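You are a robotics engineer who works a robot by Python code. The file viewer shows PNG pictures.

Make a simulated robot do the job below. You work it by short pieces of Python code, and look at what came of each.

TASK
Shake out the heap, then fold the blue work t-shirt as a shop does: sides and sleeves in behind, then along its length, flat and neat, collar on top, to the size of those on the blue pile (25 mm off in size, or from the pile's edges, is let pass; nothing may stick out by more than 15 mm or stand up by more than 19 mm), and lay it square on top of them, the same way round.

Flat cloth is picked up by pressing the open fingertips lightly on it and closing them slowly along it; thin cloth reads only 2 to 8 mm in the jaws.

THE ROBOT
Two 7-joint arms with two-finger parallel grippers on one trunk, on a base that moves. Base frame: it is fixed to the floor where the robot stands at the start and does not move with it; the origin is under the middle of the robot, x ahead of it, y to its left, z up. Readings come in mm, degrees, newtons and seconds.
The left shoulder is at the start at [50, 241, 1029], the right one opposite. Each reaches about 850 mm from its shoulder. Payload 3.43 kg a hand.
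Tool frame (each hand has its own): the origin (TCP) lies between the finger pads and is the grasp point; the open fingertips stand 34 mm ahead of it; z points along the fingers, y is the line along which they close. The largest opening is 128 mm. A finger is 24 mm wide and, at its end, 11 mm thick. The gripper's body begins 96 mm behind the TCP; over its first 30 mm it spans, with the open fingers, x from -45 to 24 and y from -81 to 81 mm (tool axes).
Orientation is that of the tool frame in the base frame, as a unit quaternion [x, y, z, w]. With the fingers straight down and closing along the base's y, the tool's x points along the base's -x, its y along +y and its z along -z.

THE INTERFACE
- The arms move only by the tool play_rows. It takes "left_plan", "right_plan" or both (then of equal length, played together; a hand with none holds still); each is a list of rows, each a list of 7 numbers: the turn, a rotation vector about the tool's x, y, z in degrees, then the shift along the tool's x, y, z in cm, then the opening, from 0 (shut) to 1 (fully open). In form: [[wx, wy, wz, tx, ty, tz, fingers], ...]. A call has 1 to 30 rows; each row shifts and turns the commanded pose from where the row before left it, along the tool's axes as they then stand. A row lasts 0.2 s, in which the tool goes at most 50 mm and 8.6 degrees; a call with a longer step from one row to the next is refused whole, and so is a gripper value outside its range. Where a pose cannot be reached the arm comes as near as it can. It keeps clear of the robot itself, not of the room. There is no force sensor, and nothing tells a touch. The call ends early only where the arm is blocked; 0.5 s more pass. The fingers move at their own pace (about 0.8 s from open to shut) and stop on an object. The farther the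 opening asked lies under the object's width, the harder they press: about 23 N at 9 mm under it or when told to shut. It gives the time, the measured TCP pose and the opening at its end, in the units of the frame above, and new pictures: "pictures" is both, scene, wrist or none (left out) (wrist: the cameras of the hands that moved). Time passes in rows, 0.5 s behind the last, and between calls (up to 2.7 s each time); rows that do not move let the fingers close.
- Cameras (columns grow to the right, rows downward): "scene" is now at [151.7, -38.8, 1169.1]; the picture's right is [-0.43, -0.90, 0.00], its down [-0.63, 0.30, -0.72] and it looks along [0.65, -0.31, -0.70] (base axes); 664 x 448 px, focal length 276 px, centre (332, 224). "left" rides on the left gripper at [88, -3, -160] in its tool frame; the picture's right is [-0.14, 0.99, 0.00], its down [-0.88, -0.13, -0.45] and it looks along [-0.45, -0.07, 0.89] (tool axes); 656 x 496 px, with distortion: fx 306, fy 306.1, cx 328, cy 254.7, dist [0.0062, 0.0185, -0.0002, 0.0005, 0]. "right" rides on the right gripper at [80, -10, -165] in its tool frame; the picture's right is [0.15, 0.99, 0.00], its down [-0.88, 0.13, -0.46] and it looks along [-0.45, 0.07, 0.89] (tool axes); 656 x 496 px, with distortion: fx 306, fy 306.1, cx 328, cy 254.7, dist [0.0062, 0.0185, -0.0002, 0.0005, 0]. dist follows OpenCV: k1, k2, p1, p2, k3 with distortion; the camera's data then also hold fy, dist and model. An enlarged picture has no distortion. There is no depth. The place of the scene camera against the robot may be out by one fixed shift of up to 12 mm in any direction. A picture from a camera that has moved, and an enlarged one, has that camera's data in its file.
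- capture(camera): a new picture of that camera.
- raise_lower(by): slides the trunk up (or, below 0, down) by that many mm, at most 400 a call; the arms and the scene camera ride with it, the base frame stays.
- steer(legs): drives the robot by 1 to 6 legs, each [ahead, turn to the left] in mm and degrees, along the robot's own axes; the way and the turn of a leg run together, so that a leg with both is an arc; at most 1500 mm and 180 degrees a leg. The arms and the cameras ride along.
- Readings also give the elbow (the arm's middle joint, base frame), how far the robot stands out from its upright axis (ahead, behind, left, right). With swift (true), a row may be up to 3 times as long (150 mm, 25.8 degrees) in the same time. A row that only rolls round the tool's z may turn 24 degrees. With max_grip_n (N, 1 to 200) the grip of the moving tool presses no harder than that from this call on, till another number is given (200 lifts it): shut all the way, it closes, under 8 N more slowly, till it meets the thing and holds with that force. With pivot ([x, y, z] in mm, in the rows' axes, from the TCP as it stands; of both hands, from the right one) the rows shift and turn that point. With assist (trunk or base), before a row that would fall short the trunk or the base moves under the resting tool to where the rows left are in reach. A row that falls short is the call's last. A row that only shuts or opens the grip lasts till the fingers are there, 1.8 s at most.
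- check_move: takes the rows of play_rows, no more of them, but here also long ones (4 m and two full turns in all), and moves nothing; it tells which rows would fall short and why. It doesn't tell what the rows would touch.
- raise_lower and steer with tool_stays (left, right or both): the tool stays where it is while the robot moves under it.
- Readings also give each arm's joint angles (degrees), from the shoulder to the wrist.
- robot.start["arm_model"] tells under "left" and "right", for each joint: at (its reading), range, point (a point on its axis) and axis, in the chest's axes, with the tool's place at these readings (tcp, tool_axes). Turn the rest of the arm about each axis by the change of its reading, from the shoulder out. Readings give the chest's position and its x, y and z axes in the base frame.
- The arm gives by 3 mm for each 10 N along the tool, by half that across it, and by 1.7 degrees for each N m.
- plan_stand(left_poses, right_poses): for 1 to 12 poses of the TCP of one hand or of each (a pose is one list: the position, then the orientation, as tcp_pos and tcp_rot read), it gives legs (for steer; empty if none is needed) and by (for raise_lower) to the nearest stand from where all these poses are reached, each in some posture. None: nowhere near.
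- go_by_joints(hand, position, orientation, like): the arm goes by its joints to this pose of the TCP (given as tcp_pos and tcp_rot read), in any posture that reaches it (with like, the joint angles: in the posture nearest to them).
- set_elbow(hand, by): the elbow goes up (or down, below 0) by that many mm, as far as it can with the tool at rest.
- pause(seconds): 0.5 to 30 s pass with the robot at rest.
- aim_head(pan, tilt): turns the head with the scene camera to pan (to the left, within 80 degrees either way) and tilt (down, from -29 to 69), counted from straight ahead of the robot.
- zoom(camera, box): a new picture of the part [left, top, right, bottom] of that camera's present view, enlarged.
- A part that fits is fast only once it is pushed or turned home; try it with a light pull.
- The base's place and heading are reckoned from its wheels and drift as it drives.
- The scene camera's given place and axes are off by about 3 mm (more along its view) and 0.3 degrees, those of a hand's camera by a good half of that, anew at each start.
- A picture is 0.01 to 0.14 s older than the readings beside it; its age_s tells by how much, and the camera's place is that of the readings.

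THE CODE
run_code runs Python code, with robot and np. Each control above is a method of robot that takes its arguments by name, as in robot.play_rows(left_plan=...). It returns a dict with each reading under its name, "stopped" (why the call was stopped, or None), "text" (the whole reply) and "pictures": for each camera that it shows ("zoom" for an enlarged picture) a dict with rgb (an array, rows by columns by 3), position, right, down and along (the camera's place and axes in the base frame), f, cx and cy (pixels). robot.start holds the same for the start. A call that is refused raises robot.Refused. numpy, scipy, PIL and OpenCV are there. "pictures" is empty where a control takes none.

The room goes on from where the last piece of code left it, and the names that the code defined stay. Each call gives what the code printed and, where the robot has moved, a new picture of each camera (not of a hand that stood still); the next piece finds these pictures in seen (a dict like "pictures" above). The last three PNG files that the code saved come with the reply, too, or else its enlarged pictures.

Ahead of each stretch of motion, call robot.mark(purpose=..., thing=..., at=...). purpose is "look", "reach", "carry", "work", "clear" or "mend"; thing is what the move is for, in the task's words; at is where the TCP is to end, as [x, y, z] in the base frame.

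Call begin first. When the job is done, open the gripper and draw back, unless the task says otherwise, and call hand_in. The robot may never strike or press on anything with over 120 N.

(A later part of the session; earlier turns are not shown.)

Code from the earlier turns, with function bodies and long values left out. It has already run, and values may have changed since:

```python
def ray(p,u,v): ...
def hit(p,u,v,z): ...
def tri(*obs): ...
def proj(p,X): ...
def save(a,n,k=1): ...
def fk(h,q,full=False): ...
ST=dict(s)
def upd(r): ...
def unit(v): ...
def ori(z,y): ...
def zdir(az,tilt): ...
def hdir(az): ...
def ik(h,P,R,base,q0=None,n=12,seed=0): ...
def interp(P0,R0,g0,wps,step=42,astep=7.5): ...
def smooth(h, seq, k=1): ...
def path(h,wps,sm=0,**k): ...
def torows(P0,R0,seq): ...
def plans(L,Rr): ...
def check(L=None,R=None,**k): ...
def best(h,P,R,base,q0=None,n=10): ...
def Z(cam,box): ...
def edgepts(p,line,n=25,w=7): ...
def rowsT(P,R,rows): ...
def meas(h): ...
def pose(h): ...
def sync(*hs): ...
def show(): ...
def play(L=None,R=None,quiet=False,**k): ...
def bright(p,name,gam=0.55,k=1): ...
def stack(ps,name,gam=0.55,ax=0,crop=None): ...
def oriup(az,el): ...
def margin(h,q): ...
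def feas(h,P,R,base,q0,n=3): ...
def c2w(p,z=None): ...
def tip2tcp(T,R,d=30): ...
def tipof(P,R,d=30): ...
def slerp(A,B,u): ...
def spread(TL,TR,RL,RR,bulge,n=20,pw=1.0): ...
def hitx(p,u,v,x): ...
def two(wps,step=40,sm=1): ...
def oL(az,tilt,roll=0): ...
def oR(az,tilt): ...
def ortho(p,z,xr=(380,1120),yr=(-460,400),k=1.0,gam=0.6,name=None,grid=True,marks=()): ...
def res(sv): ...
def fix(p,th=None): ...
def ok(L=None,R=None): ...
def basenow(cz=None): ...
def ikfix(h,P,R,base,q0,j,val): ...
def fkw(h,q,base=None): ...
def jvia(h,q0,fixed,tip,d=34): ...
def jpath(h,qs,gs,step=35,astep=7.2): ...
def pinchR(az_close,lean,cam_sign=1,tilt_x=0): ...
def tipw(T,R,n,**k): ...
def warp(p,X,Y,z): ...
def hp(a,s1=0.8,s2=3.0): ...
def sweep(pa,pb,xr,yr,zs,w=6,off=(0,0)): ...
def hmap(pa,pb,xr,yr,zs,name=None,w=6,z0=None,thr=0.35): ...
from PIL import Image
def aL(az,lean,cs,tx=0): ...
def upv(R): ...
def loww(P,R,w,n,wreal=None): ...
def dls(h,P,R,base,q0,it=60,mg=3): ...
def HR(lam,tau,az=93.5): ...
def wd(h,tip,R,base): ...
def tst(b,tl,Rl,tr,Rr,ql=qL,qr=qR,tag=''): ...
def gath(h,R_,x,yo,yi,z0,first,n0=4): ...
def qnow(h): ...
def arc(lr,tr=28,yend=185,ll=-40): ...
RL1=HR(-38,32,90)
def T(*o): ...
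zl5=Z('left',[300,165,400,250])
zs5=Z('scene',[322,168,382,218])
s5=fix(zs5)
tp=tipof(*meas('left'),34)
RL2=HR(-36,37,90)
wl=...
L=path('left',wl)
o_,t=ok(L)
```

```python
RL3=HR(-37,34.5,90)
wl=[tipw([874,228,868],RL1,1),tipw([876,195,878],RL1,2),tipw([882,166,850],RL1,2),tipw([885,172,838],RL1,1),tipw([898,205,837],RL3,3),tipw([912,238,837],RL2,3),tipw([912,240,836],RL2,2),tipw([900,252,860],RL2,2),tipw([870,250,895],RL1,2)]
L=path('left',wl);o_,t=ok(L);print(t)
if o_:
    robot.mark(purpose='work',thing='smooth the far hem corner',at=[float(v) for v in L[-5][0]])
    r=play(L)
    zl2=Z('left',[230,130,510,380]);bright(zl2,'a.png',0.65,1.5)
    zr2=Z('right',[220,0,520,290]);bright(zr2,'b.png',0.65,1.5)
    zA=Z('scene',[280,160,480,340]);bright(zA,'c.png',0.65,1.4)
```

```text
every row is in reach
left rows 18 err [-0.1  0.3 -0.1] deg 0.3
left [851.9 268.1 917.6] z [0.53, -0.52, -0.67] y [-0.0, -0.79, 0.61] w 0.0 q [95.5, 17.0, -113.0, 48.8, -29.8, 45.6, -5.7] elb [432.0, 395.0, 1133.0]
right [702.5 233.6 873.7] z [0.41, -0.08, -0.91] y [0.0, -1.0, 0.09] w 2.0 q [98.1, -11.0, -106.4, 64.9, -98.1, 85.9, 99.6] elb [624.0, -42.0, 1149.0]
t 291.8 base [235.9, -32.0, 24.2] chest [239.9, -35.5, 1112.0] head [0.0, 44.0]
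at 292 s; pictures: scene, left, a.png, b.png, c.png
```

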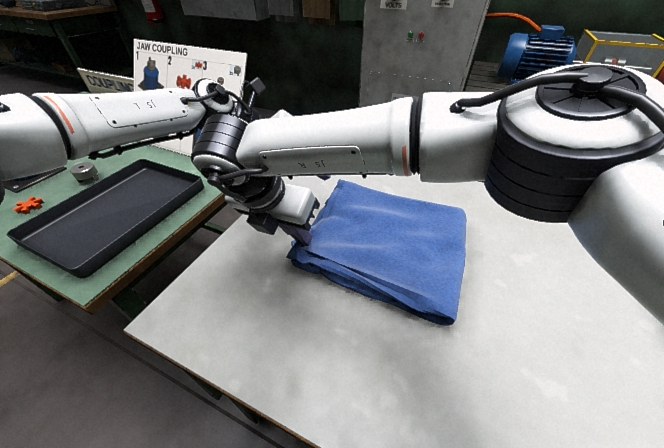

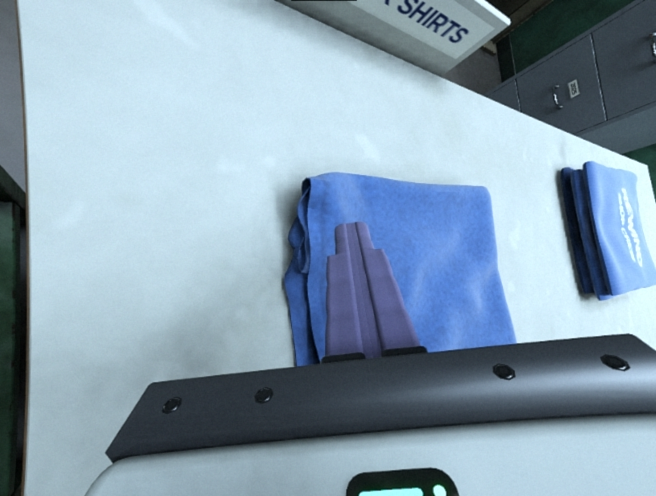

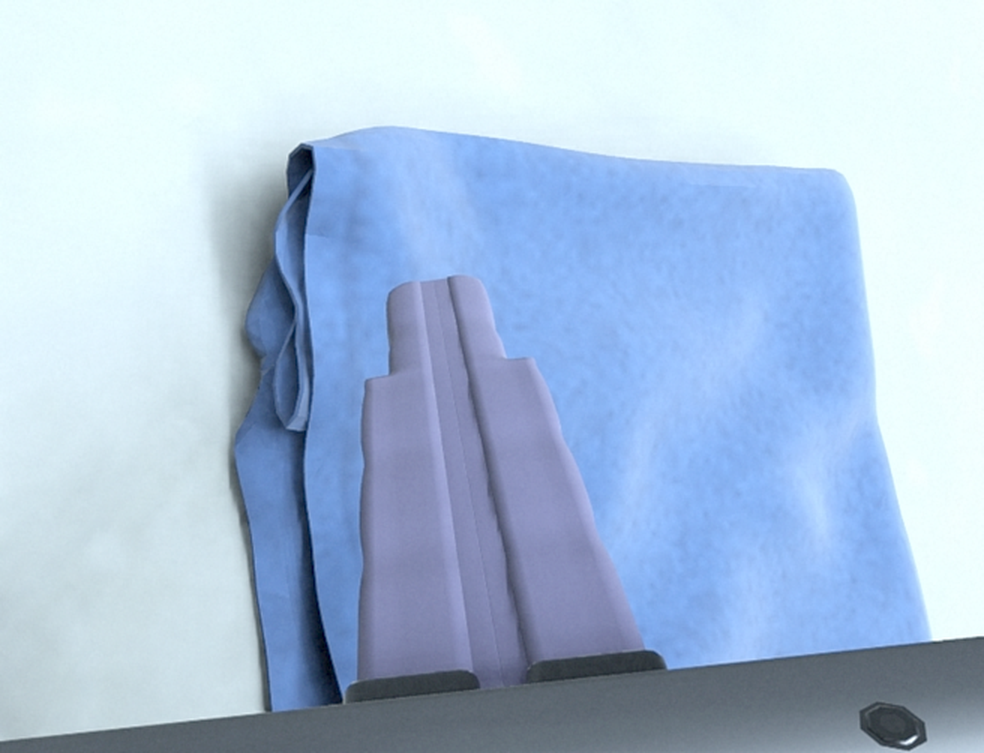

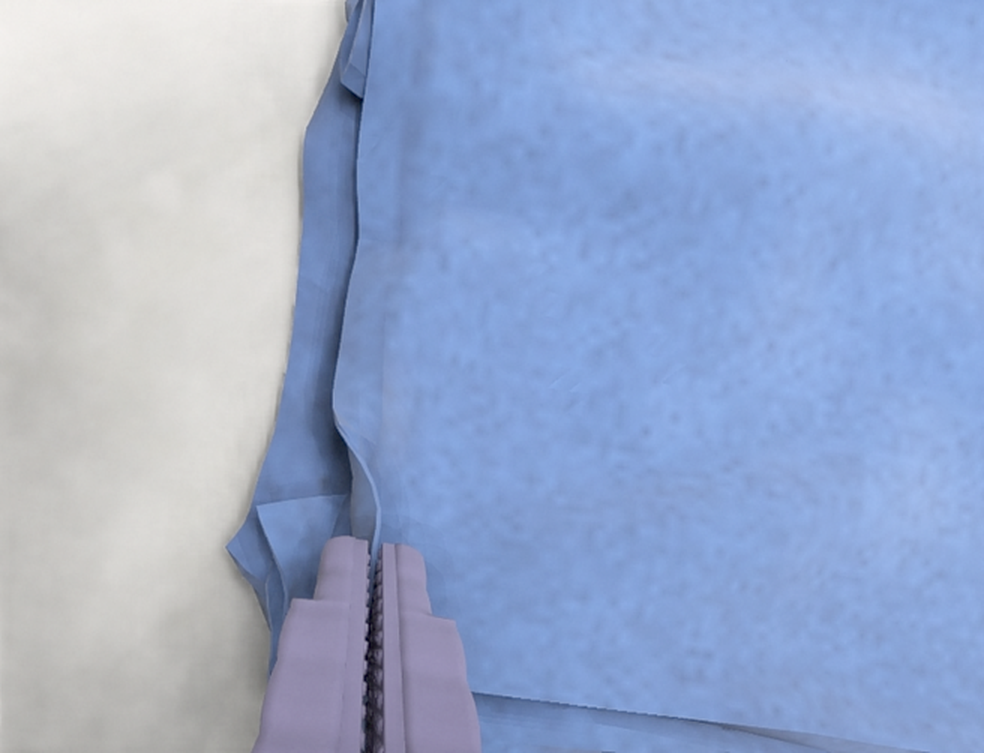

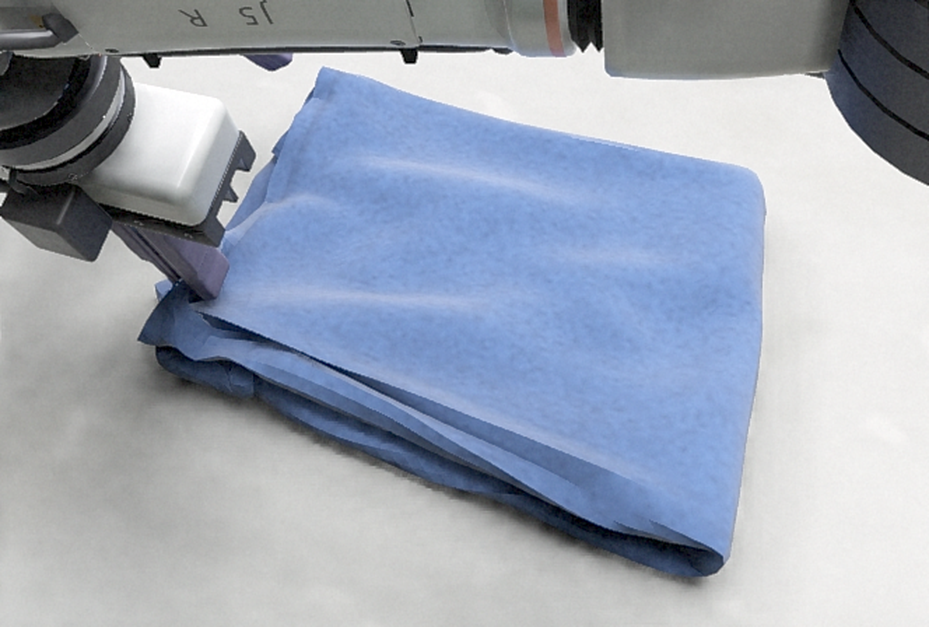

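```python
RR2=HR(-4,22,90)
wr=[tipw([714,233,836],RR2,1),tipw([714,234,836],RR2,3,g=14/128),tipw([711,246,838],HR(-2,22,90),2,g=14/128),tipw([706,243,862],HR(0,22,90),1,g=12/128),tipw([700,150,900],HR(0,18,90),3,g=0)]
R=path('right',wr);o_,t=ok(None,R);print(t)
if o_:
    robot.mark(purpose='clear',thing='outer hem layer',at=[float(v) for v in R[-1][0]])
    r=play(None,R)
    zr2=Z('right',[160,0,600,320]);bright(zr2,'b.png',0.65,1.5)
    zA=Z('scene',[280,160,480,340]);bright(zA,'c.png',0.65,1.4)
    zl2=Z('left',[230,130,560,380])
    H,X,Y=hmap(fix(zA),zr2,(640,960),(-100,290),list(np.arange(798,876,1.5)),'h.png',z0=(800,870))
```

```text
every row is in reach
right rows 10 err [-0.4  0.3 -0.3] deg 0.2
left [852.1 268.1 916.9] z [0.53, -0.52, -0.67] y [-0.0, -0.79, 0.61] w 0.0 q [95.2, 16.9, -112.9, 48.5, -29.7, 45.6, -5.9] elb [432.0, 395.0, 1133.0]
right [689.1 150.3 932. ] z [0.31, -0.0, -0.95] y [0.0, -1.0, 0.0] w 2.0 q [105.5, 9.8, -100.3, 92.4, -92.5, 86.8, 105.9] elb [670.0, -143.0, 1193.0]
t 294.3 base [235.9, -32.0, 24.2] chest [239.9, -35.2, 1113.5] head [0.0, 44.0]
offset 3.0 score 0.80 valid 0.50
at 295 s; pictures: scene, right, b.png, c.png, h.png
```

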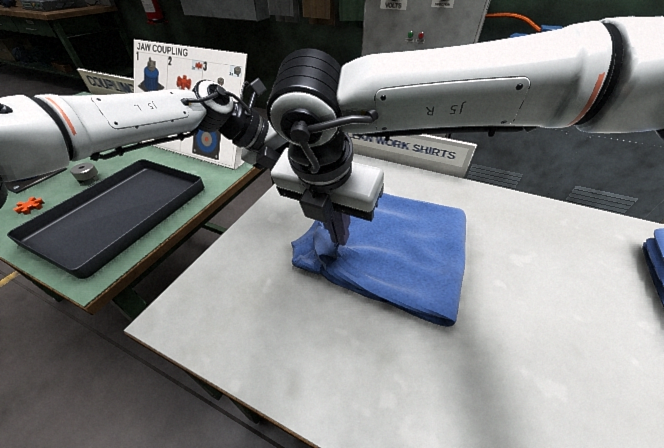

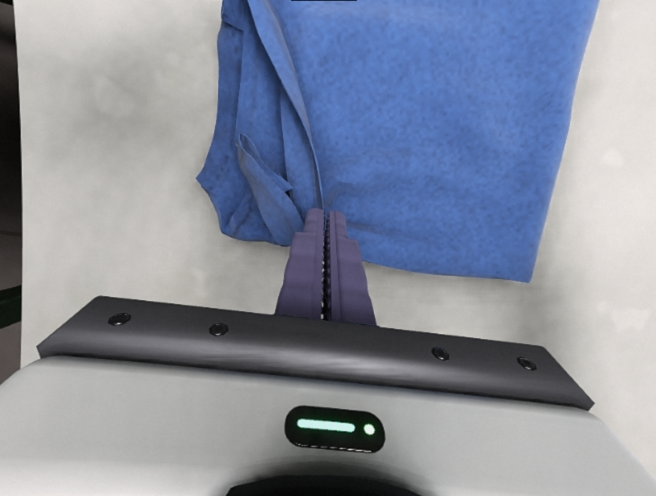

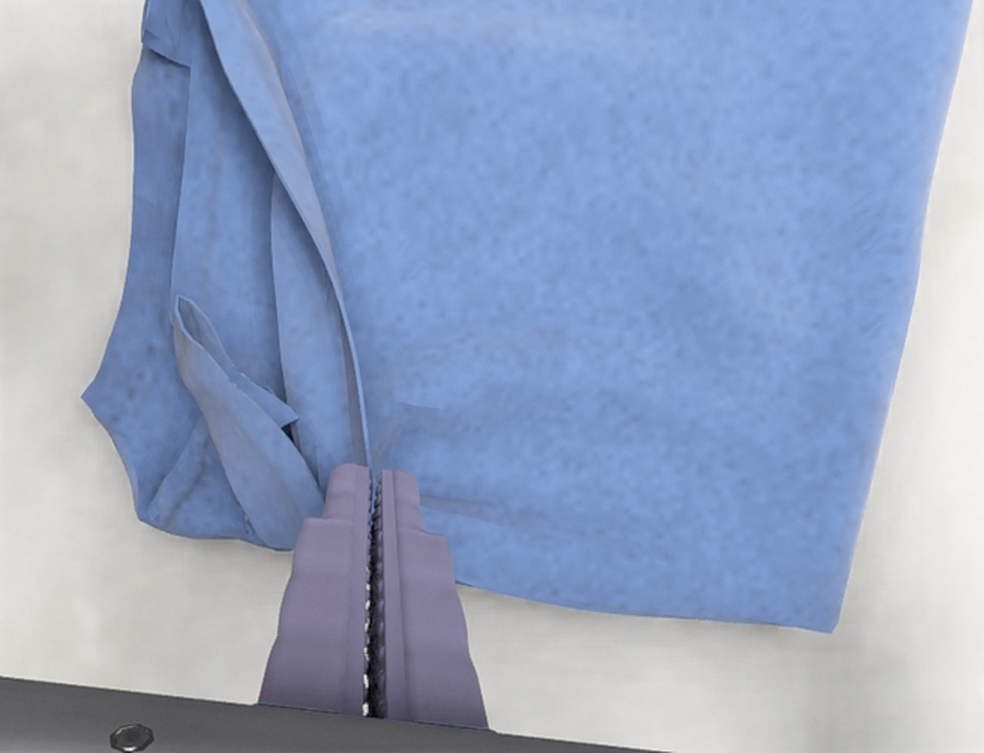

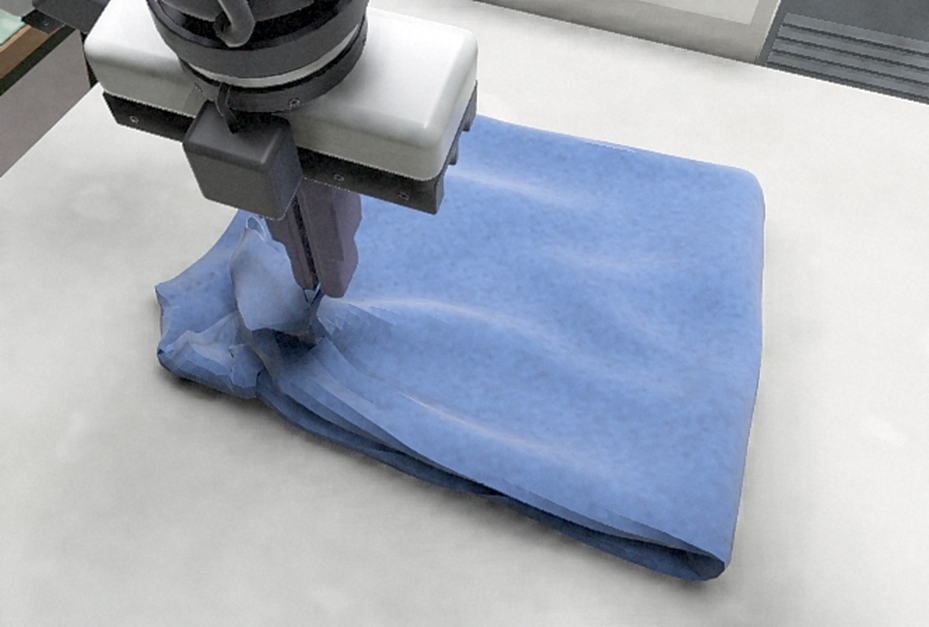

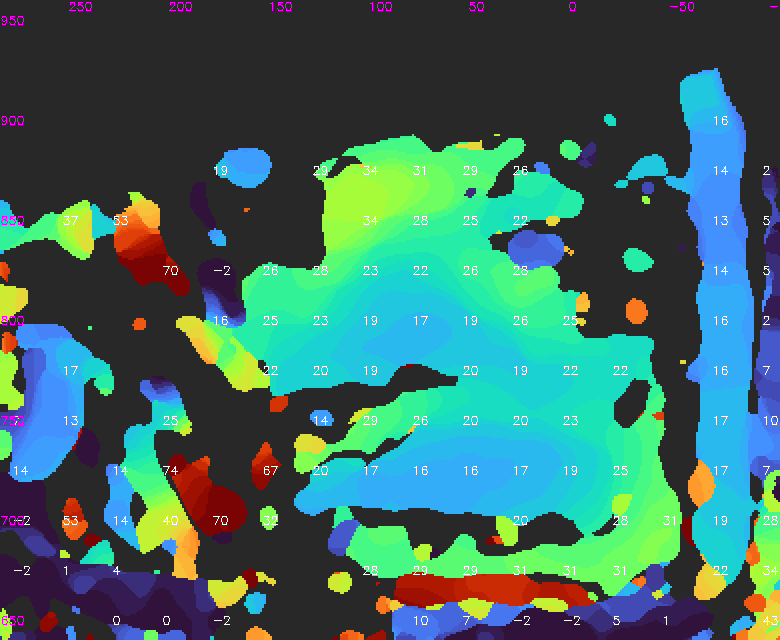

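```python
RR3=HR(-5,22,90)
wr=[tipw([703,200,892],HR(-2,20,90),2),tipw([707,236,866],RR3,2),tipw([709,243,850],RR3,2),tipw([709,239,838],RR3,2)]
R=path('right',wr,sm=1);o_,t=ok(None,R);print(t)
if o_:
    robot.mark(purpose='mend',thing='lay the outer hem layer back',at=[float(v) for v in R[-1][0]])
    r=play(None,R)
    zr2=Z('right',[220,0,520,290]);bright(zr2,'b.png',0.65,1.5)
    zA=Z('scene',[280,160,480,340]);bright(zA,'c.png',0.65,1.4)
```

```text
every row is in reach
right rows 8 err [-0.2 -0.1 -0.7] deg 0.2
left [852.1 267.8 917.4] z [0.53, -0.52, -0.67] y [-0.0, -0.79, 0.61] w 0.0 q [95.2, 16.9, -112.9, 48.5, -29.7, 45.7, -5.9] elb [432.0, 395.0, 1133.0]
right [696.1 241.6 868.7] z [0.37, -0.08, -0.92] y [-0.0, -1.0, 0.09] w 2.0 q [97.0, -12.8, -106.2, 61.5, -96.6, 85.7, 98.1] elb [619.0, -34.0, 1144.0]
t 296.9 base [235.9, -32.0, 24.2] chest [239.8, -35.5, 1113.5] head [0.0, 44.0]
at 297 s; pictures: scene, right, b.png, c.png
```

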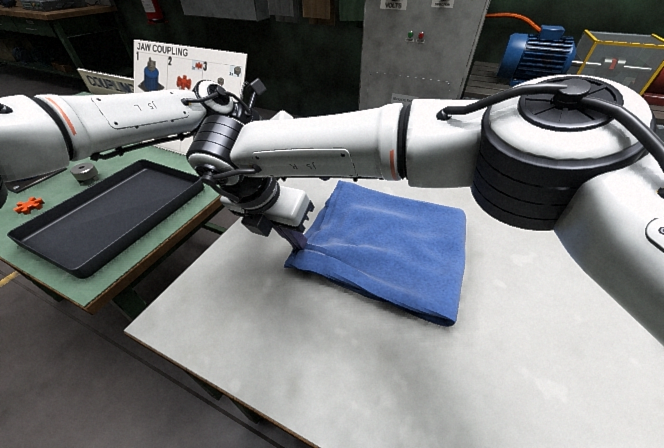

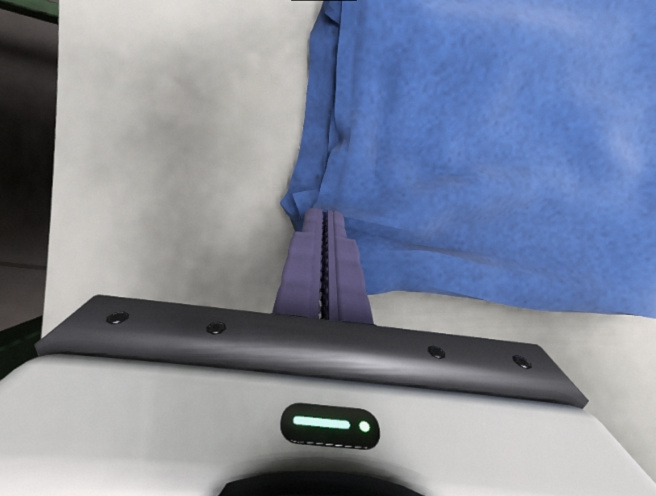

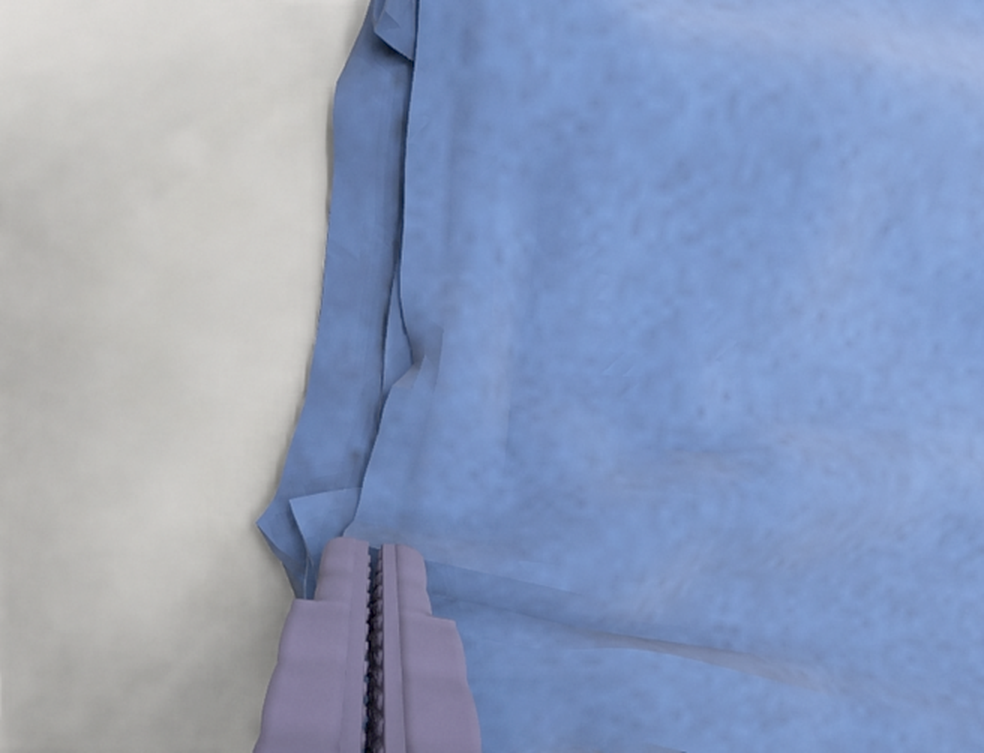

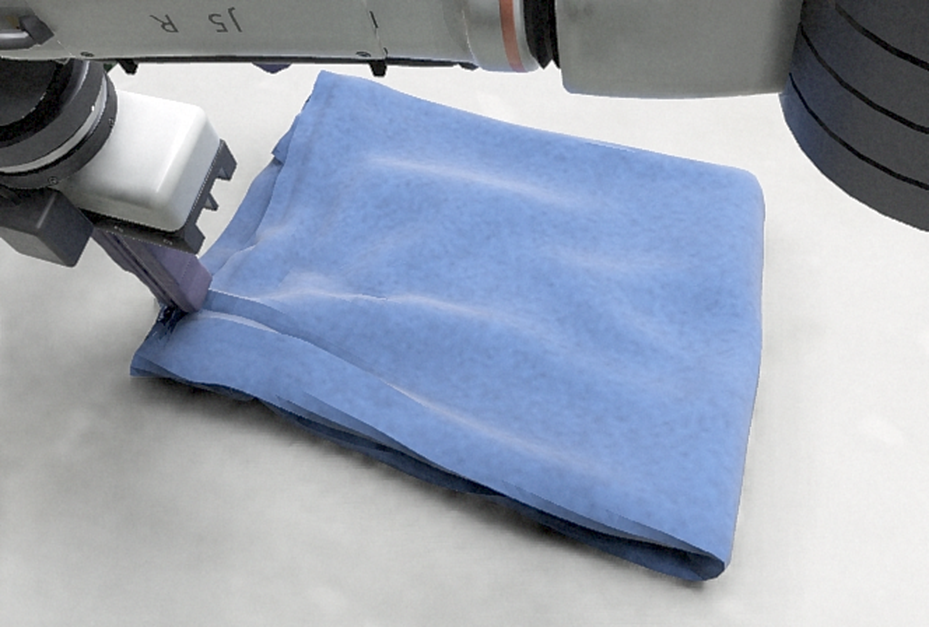

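```python
wr=[tipw([716,233,839],RR3,2),tipw([716,234,840],RR3,3,g=30/128),tipw([714,236,862],HR(-2,22,90),2,g=36/128),tipw([704,215,915],HR(0,20,90),2,g=40/128),tipw([690,70,960],HR(8,18,90),4,g=50/128)]
R=path('right',wr);wl=[tipw([870,250,895],RL1,7,g=0),tipw([820,150,965],HR(-14,20,90),6,g=50/128)]
L=path('left',wl);o_,t=ok(L,R);print(t)
if o_:
    robot.mark(purpose='clear',thing='outer hem layer',at=[float(v) for v in R[-1][0]])
    r=play(L,R)
    zr2=Z('right',[130,0,560,290]);zl2=Z('left',[180,60,600,380])
    o1=ortho(zr2,822,(620,1000),(-120,300),2,name='a.png');o2=ortho(zl2,822,(620,1000),(-120,300),2,name='b.png')
    H,X,Y=hmap(zl2,zr2,(640,960),(-100,290),list(np.arange(798,876,1.5)),'h.png',z0=(800,870))
```

```text
every row is in reach
left rows 13 err [ 0.2  0.1 -0. ] deg 0.4
right rows 13 err [-0.2 -0.1  0.1] deg 0.3
left [808.6 157.8 996. ] z [0.34, -0.22, -0.91] y [0.0, -0.97, 0.24] w 50.0 q [120.3, -0.9, -128.3, 59.1, -36.9, 54.9, 20.0] elb [445.0, 298.0, 1259.0]
right [679.3  65.4 992.1] z [0.31, 0.13, -0.94] y [0.0, -0.99, -0.14] w 50.2 q [112.0, 30.7, -94.6, 114.8, -89.8, 86.5, 109.3] elb [677.0, -258.0, 1216.0]
t 300.5 base [235.9, -31.9, 24.2] chest [239.8, -35.3, 1113.5] head [0.0, 44.0]
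offset 0.0 score 0.88 valid 0.57
at 301 s; pictures: scene, right, left, a.png, b.png, h.png
```

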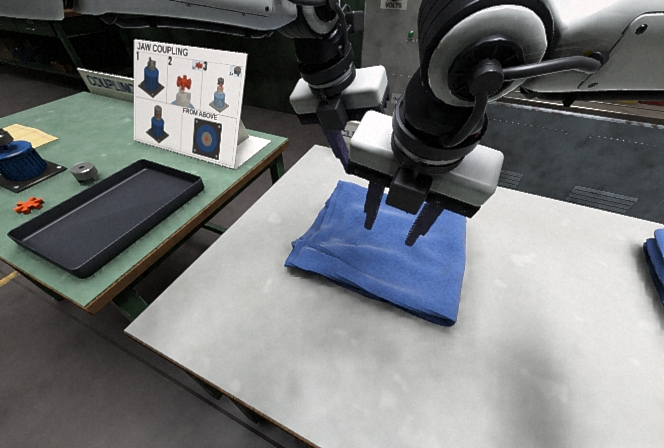

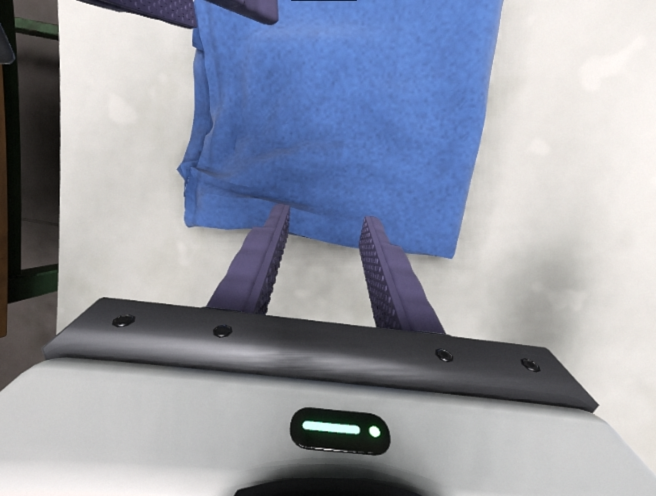

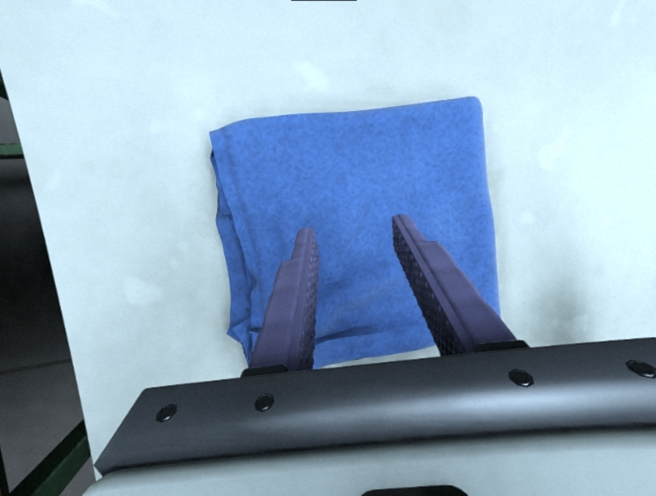

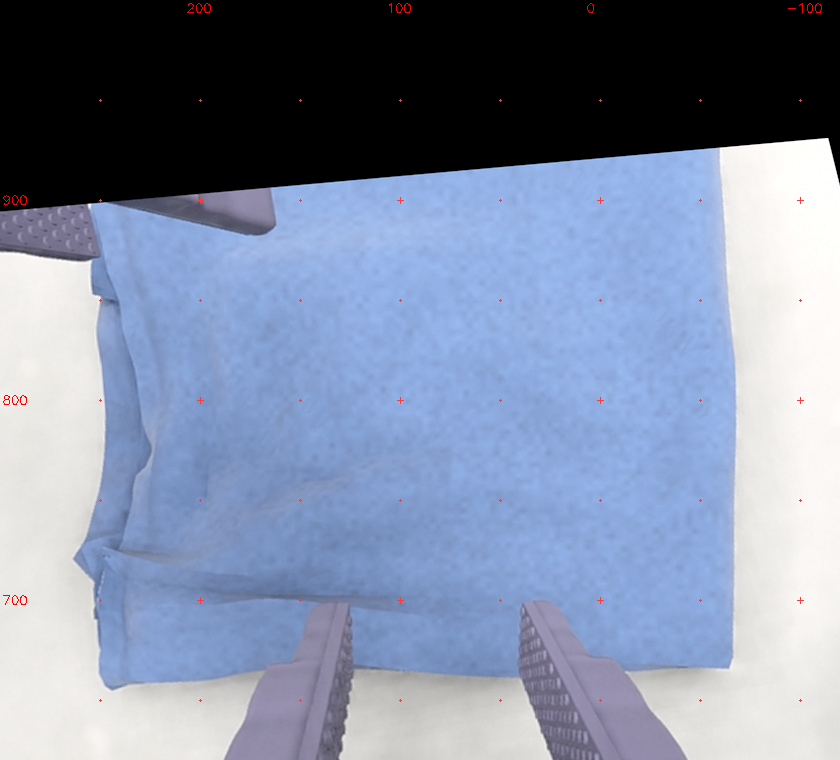

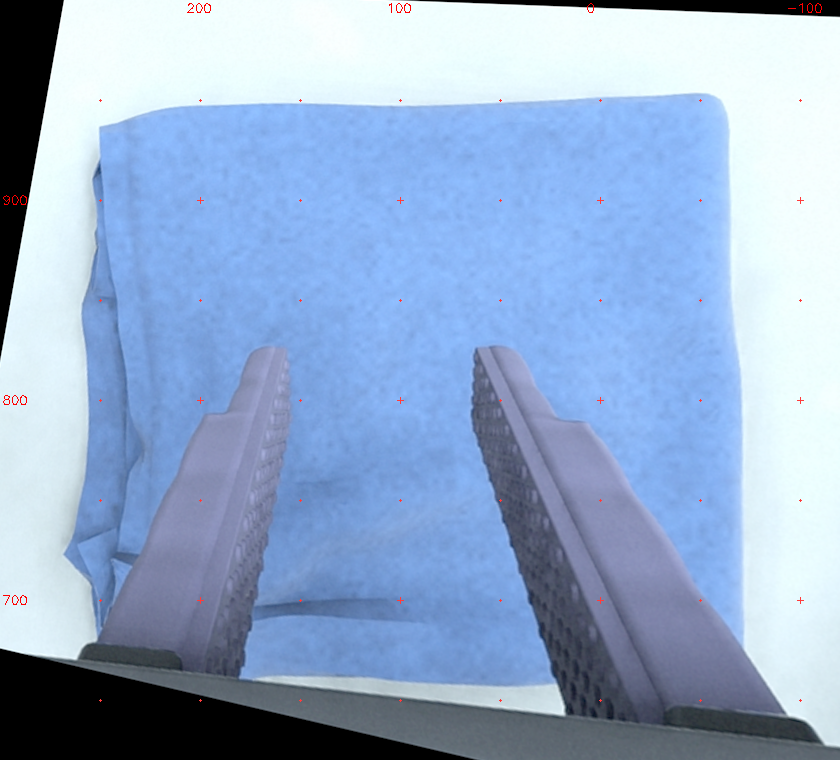

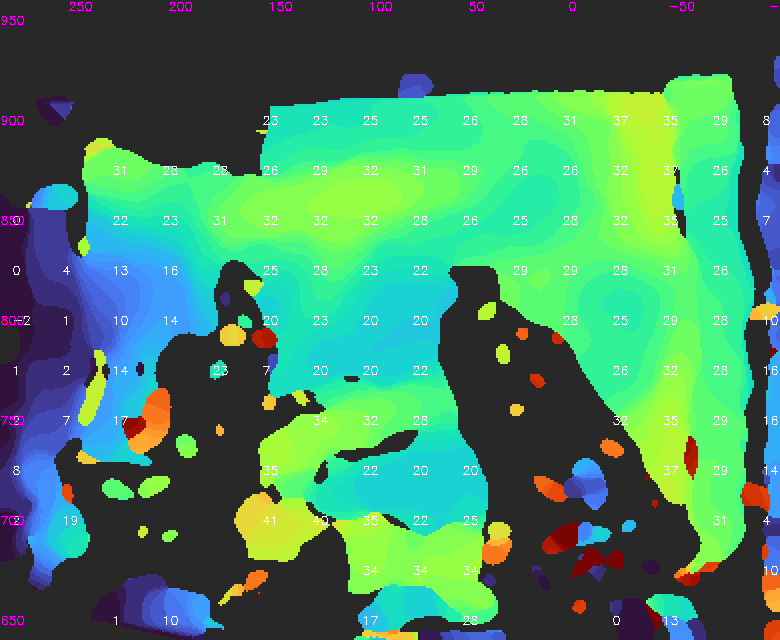

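```python
for by,t1,t2,t3 in((-300,-4,-46,-13),(-340,3,-41,-7)):
    ql=np.array([95,14,-110,42,-92,82,70.]);qr=np.array([110,0,-100,80,-80,70,80.]);cz=1220
    ql,qr=tst((240,by,t1,cz),[902,-55,815],HR(28,25,90),[712,-57,815],HR(28,24,90),ql,qr,'grasp')
    ql,qr=tst((240,by,t1,cz),[910,-60,1000],HR(15,27,90),[720,-60,1000],HR(20,27,90),ql,qr,'lift ')
    ql,qr=tst((240,by,t1,cz),[930,-130,1200],HR(0,30,90),[740,-130,1200],HR(10,30,90),ql,qr,'top  ')
    for th in(t1,(t1+t2)/2,t2): ql,qr=tst((240,by,th,cz),[960,-400,1210],HR(-25,32,90),[770,-400,1210],HR(0,30,90),ql,qr,'turn ')
    ql,qr=tst((240,by,t2,cz),[982,-760,1195],HR(-45,30,90),[792,-760,1195],HR(-40,30,90),ql,qr,'start')
    ql,qr=tst((240,by,t2,cz),[982,-760,1125],HR(-45,30,90),[792,-760,1125],HR(-40,30,90),ql,qr,'low  ')
    for th in(t2,t3): ql,qr=tst((240,by,th,cz),[982,-545,1030],HR(-45,32,90),[792,-545,1030],HR(-30,30,90),ql,qr,'turn2')
    ql,qr=tst((240,by,t3,cz),[982,-420,880],HR(-45,30,90),[792,-420,880],HR(-45,30,90),ql,qr,'end  ')
    print()
```

```text
grasp (240, -300, -4, 1220) L 0 528 [  88   19 -127   68 -117   65   64] R 0 530 [  80  -20 -117   67 -125   40  114]
lift  (240, -300, -4, 1220) L 0 485 [ 109   34 -118   83 -103   70   52] R 0 516 [  98  -20  -97   72 -108   65  100]
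top   (240, -300, -4, 1220) L 0 537 [ 121   27 -105   64  -84   79   40] R 0 542 [119 -17 -82  63 -92  86  80]
turn  (240, -300, -4, 1220) L 0 598 [112  -4 -95  32 -78  66  49] R 0 449 [118  23 -84  93 -91  93  66]
turn  (240, -300, -25.0, 1220) L 0 514 [ 121   35 -104   73  -87   66   72] R 0 523 [117  -4 -81  70 -90  86  51]
turn  (240, -300, -46, 1220) L 0 439 [ 135   69 -110   96  -96   79   78] R 38 588 [131 -20 -96  59 -64  64  37]
start (240, -300, -46, 1220) L 0 600 [ 106   13 -102   29  -87   49   78] R 0 586 [ 120  -17 -119   40  -85   63    3]
low   (240, -300, -46, 1220) L 0 588 [ 102   18 -106   39  -92   42   87] R 0 572 [ 116  -16 -124   49  -89   57   13]
turn2 (240, -300, -46, 1220) L 0 447 [ 109   60 -120   94 -124   33  117] R 32 561 [  89  -20  -86   64 -133   85   32]
turn2 (240, -300, -13, 1220) L 0 584 [  93    1 -107   42  -82   28   70] R 0 439 [  88   18  -85   96 -133  103   50]
end   (240, -300, -13, 1220) L 0 562 [  79   19 -106   54  -80   16   55] R 0 542 [  73  -15 -104   63 -146  101   57]

grasp (240, -340, 3, 1220) L 0 549 [  86   14 -126   60 -116   61   56] R 0 538 [  81  -20 -119   64 -124   41  118]
lift  (240, -340, 3, 1220) L 0 511 [ 106   27 -116   74 -101   67   44] R 0 526 [ 101  -20 -100   69 -106   64  104]
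top   (240, -340, 3, 1220) L 0 561 [ 118   20 -102   54  -83   78   31] R 0 549 [121 -16 -87  60 -90  86  83]
turn  (240, -340, 3, 1220) L 0 611 [111 -16 -91  14 -74  68  35] R 0 439 [122  25 -88  96 -88  94  73]
turn  (240, -340, -19.0, 1220) L 0 523 [ 119   32 -102   70  -84   65   66] R 0 516 [120  -2 -85  73 -88  86  58]
turn  (240, -340, -41, 1220) L 0 444 [ 133   67 -108   94  -94   77   75] R 37 583 [124 -20 -86  59 -79  73  45]
start (240, -340, -41, 1220) L 0 593 [ 107   14 -101   36  -87   48   79] R 0 562 [ 119   -9 -109   54  -99   71   14]
low   (240, -340, -41, 1220) L 0 581 [ 103   17 -105   44  -92   41   87] R 0 547 [ 115   -8 -113   61 -104   67   22]
turn2 (240, -340, -41, 1220) L 0 447 [ 107   59 -118   93 -121   31  112] R 25 552 [  95  -20  -93   66 -125   84   41]
turn2 (240, -340, -7, 1220) L 0 589 [  91   -3 -102   38  -78   30   59] R 0 427 [  96   20  -95   99 -123  102   61]
end   (240, -340, -7, 1220) L 0 575 [ 75  15 -96  47 -73  22  37] R 0 545 [  79  -16 -112   61 -133  101   64]
at 301 s; pictures: none, as the robot has not moved
```

```python
robot.mark(purpose='reach',thing='fold end of the folded t-shirt',at=[712.,-70.,845.])
r=upd(robot.raise_lower(by=105));sync()
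r=upd(robot.steer(legs=[[-185,0],[0,-71]]));print(r['stopped'],ST['robot x, y, heading'])
bx,by,th=ST['robot x, y, heading'];d=(238-bx)/np.cos(np.radians(th));print(d,by+d*np.sin(np.radians(th)))
if not r['stopped'] and 200<d<290:
    r=upd(robot.steer(legs=[[round(d),0],[0,round(-th)]]));print(r['stopped'])
sync();r=upd(robot.aim_head(pan=0,tilt=50));show()
```

```text
None [71.0, -111.9, -46.1]
240.84159168610205 -285.4386766282811
None
left [ 835.  -336.3 1100.1] z [0.22, -0.34, -0.91] y [-0.39, -0.89, 0.24] w 50.0 q [120.2, -1.0, -128.5, 58.7, -36.3, 55.0, 19.0] elb [559.0, -62.0, 1363.0]
right [ 678.9 -368.9 1096.2] z [0.34, -0.01, -0.94] y [-0.4, -0.91, -0.14] w 50.2 q [111.9, 30.6, -94.5, 114.7, -89.8, 86.6, 109.3] elb [546.0, -663.0, 1320.0]
t 312.3 base [234.0, -286.6, 0.3] chest [236.1, -284.0, 1218.3] head [0.0, 50.0]
at 312 s; pictures: scene, right, left
```

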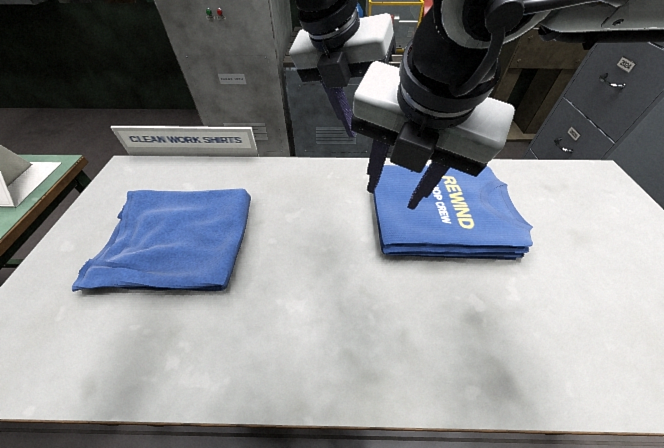

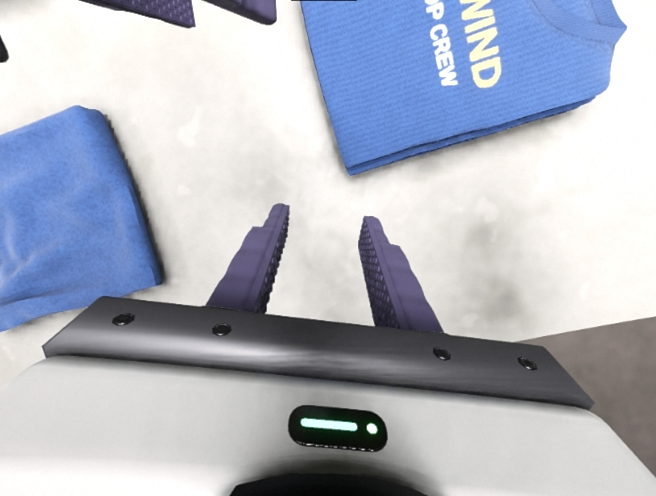

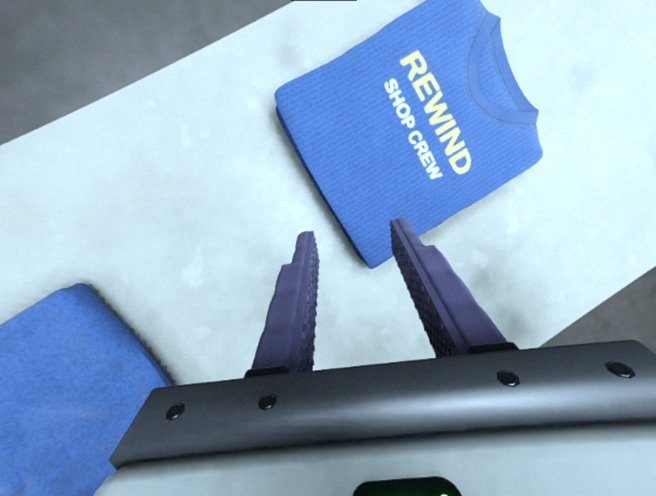

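```python
zq=Z('left',[250,0,600,280]);zp=Z('right',[290,0,640,200])
o1=ortho(zq,856,(720,1060),(-790,-360),1.5);o2=ortho(zp,856,(720,1060),(-790,-360),1.5)
Image.fromarray(np.hstack([o1,o2])).save('a.png')
zr2=Z('right',[0,80,260,340]);zA=Z('scene',[60,165,280,310])
o1=ortho(zr2,820,(620,1000),(-130,120),1.8);o2=ortho(fix(zA),820,(620,1000),(-130,300),1.8)
Image.fromarray(np.hstack([o1,o2])).save('b.png');bright(zA,'c.png',0.65,1.6)
```

```text
at 312 s; pictures: a.png, b.png, c.png
```

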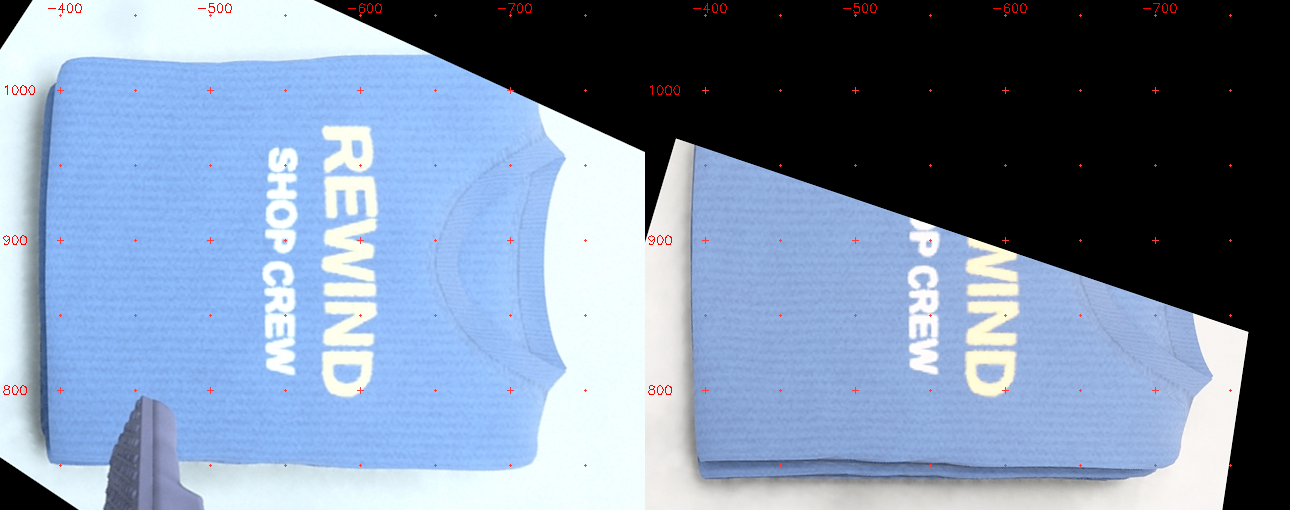

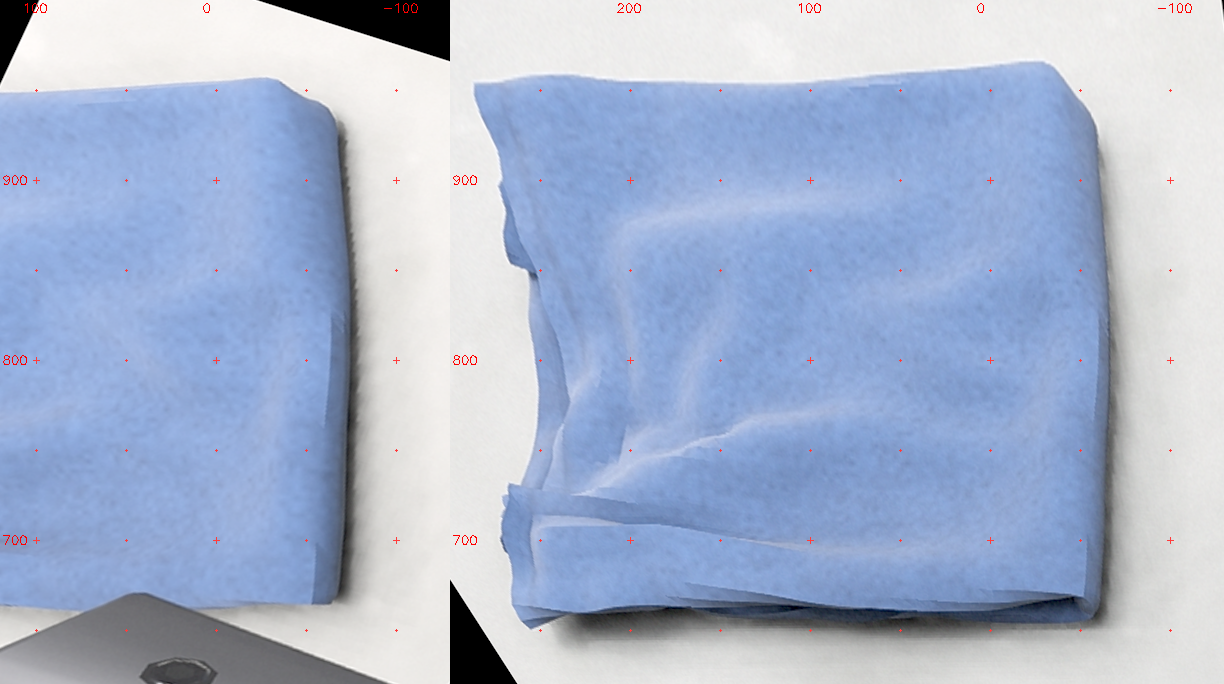

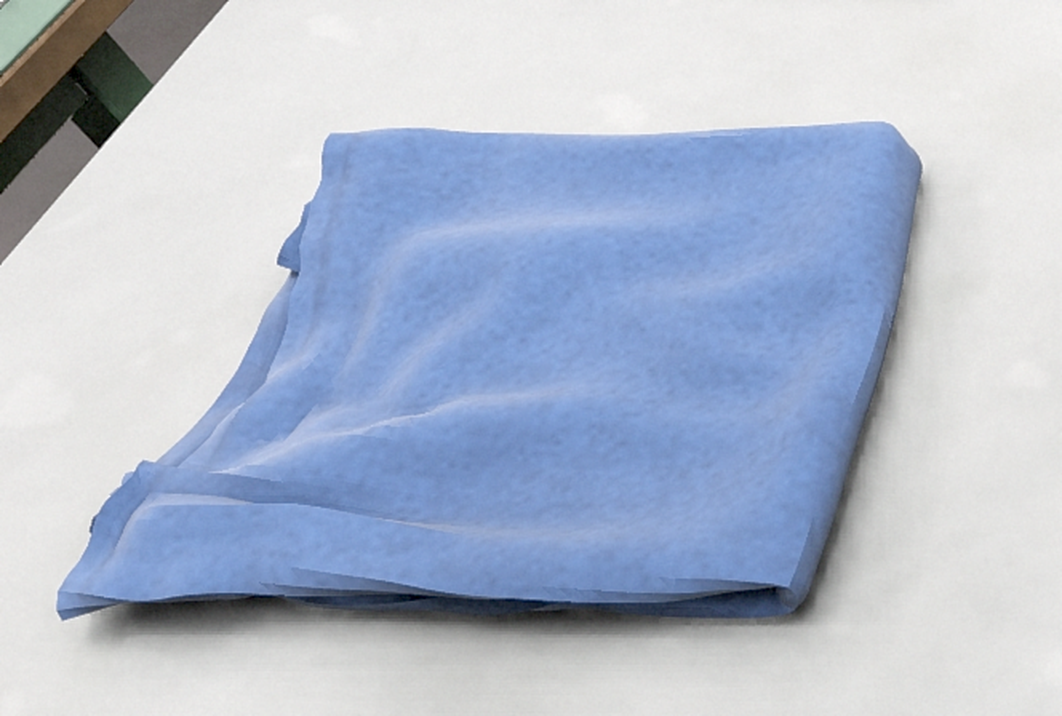

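```python
RuL=HR(22,20,91);RuR=HR(22,18,91)
def ug(R_,x,ye,z0):
    return [loww([x,ye-30,905],R_,46,8),loww([x,ye-11,845],R_,46,2),loww([x,ye-9,z0+10],R_,45,2),loww([x,ye-9,z0],R_,45,2),loww([x,ye+6,z0],R_,24,4),loww([x,ye+18,z0+3.5],R_,0,5,7),loww([x,ye+18,z0+4],R_,0,2,7)]
wl=ug(RuL,905,-65,807.5);wr=ug(RuR,707,-68,807.2)
L=path('left',wl);R=path('right',wr);o_,t=ok(L,R);print(t)
L2=path('left',wl+[tipw([906,-38,880],RuL,3),tipw([915,0,1000],HR(12,22,91),4),tipw([925,-30,1190],HR(0,24,91),6)]);R2=path('right',wr+[tipw([708,-41,880],RuR,3),tipw([717,-3,1000],HR(22,20,91),4),tipw([727,-33,1190],HR(20,22,91),6)])
print(ok(L2,R2))
```

```text
every row is in reach
(False, "right hand would fall short: row 25, 26, 27, 28, 29, 30 (row 25: the arm would meet the robot's body; short by 48.0 mm and 0.0 degrees; no clear posture reaches the last pose from here; with assist the robot looks for a place from which the rows are in reach)")
at 312 s; pictures: scene
```

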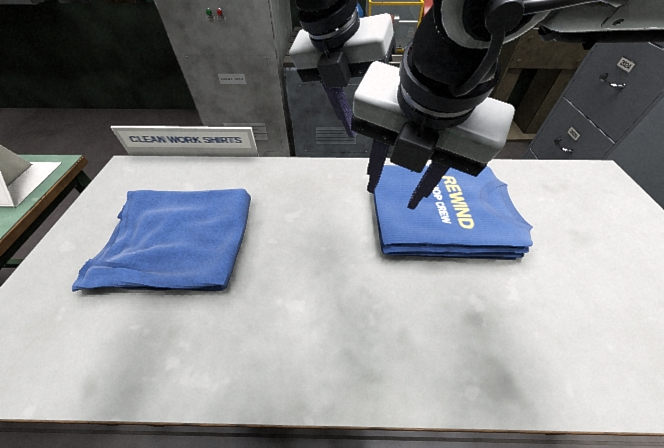

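```python
L2=path('left',wl+[tipw([906,-48,880],RuL,3),tipw([912,-60,1000],HR(14,22,91),4),tipw([925,-130,1190],HR(0,24,91),6)]);R2=path('right',wr+[tipw([708,-51,880],RuR,3),tipw([714,-63,1000],HR(24,20,91),4),tipw([727,-133,1190],HR(16,22,91),6)])
o_,t=ok(L2,R2);print(t)
if o_:
    robot.mark(purpose='reach',thing='fold end of the folded t-shirt',at=[float(v) for v in R[-1][0]])
    r=play(L,R)
    robot.mark(purpose='carry',thing='folded t-shirt to the blue pile',at=[775.,-400.,900.])
    r=play(path('left',[tipw([905,-45,832],RuL,2),tipw([906,-45,875],RuL,2)]),path('right',[tipw([707,-48,832],RuR,2),tipw([707,-48,875],RuR,2)]))
    zr=Z('right',[100,0,520,320]);zl=Z('left',[120,60,540,380]);zA=Z('scene',[60,140,330,330])
    bright(zr,'a.png',0.7,1.5);bright(zl,'b.png',0.7,1.5);bright(zA,'c.png',0.7,1.5)
```

```text
every row is in reach
left rows 25 err [0.5 1.  3.7] deg 0.5
right rows 25 err [-0.7  0.6  0.3] deg 0.2
left [894.  -54.9 846.1] z [0.34, 0.36, -0.87] y [0.02, -0.92, -0.38] w 7.7 q [87.3, 10.9, -125.1, 52.6, -102.7, 61.8, 50.3] elb [591.0, 2.0, 1191.0]
right [695.9 -58.5 842.8] z [0.31, 0.36, -0.88] y [0.02, -0.93, -0.38] w 8.8 q [77.1, -14.9, -107.7, 65.4, -115.9, 49.6, 96.2] elb [573.0, -424.0, 1144.9]
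t 322.8 base [234.0, -286.6, 0.3] chest [235.3, -284.5, 1217.0] head [0.0, 50.0]
left rows 4 err [0.3 0.7 0.7] deg 0.2
right rows 4 err [-0.   0.5  0.3] deg 0.2
left [894.9 -56.5 905.3] z [0.33, 0.36, -0.87] y [0.01, -0.93, -0.38] w 7.1 q [94.3, 13.7, -123.1, 59.0, -100.6, 66.7, 49.2] elb [589.0, 17.0, 1229.0]
right [696.7 -59.8 905.3] z [0.31, 0.36, -0.88] y [0.02, -0.93, -0.38] w 8.2 q [84.3, -12.8, -103.6, 71.8, -111.3, 54.7, 96.7] elb [583.0, -435.0, 1183.0]
t 324.1 base [234.0, -286.6, 0.3] chest [236.3, -283.9, 1217.2] head [0.0, 50.0]
at 325 s; pictures: scene, right, left, a.png, b.png, c.png
```

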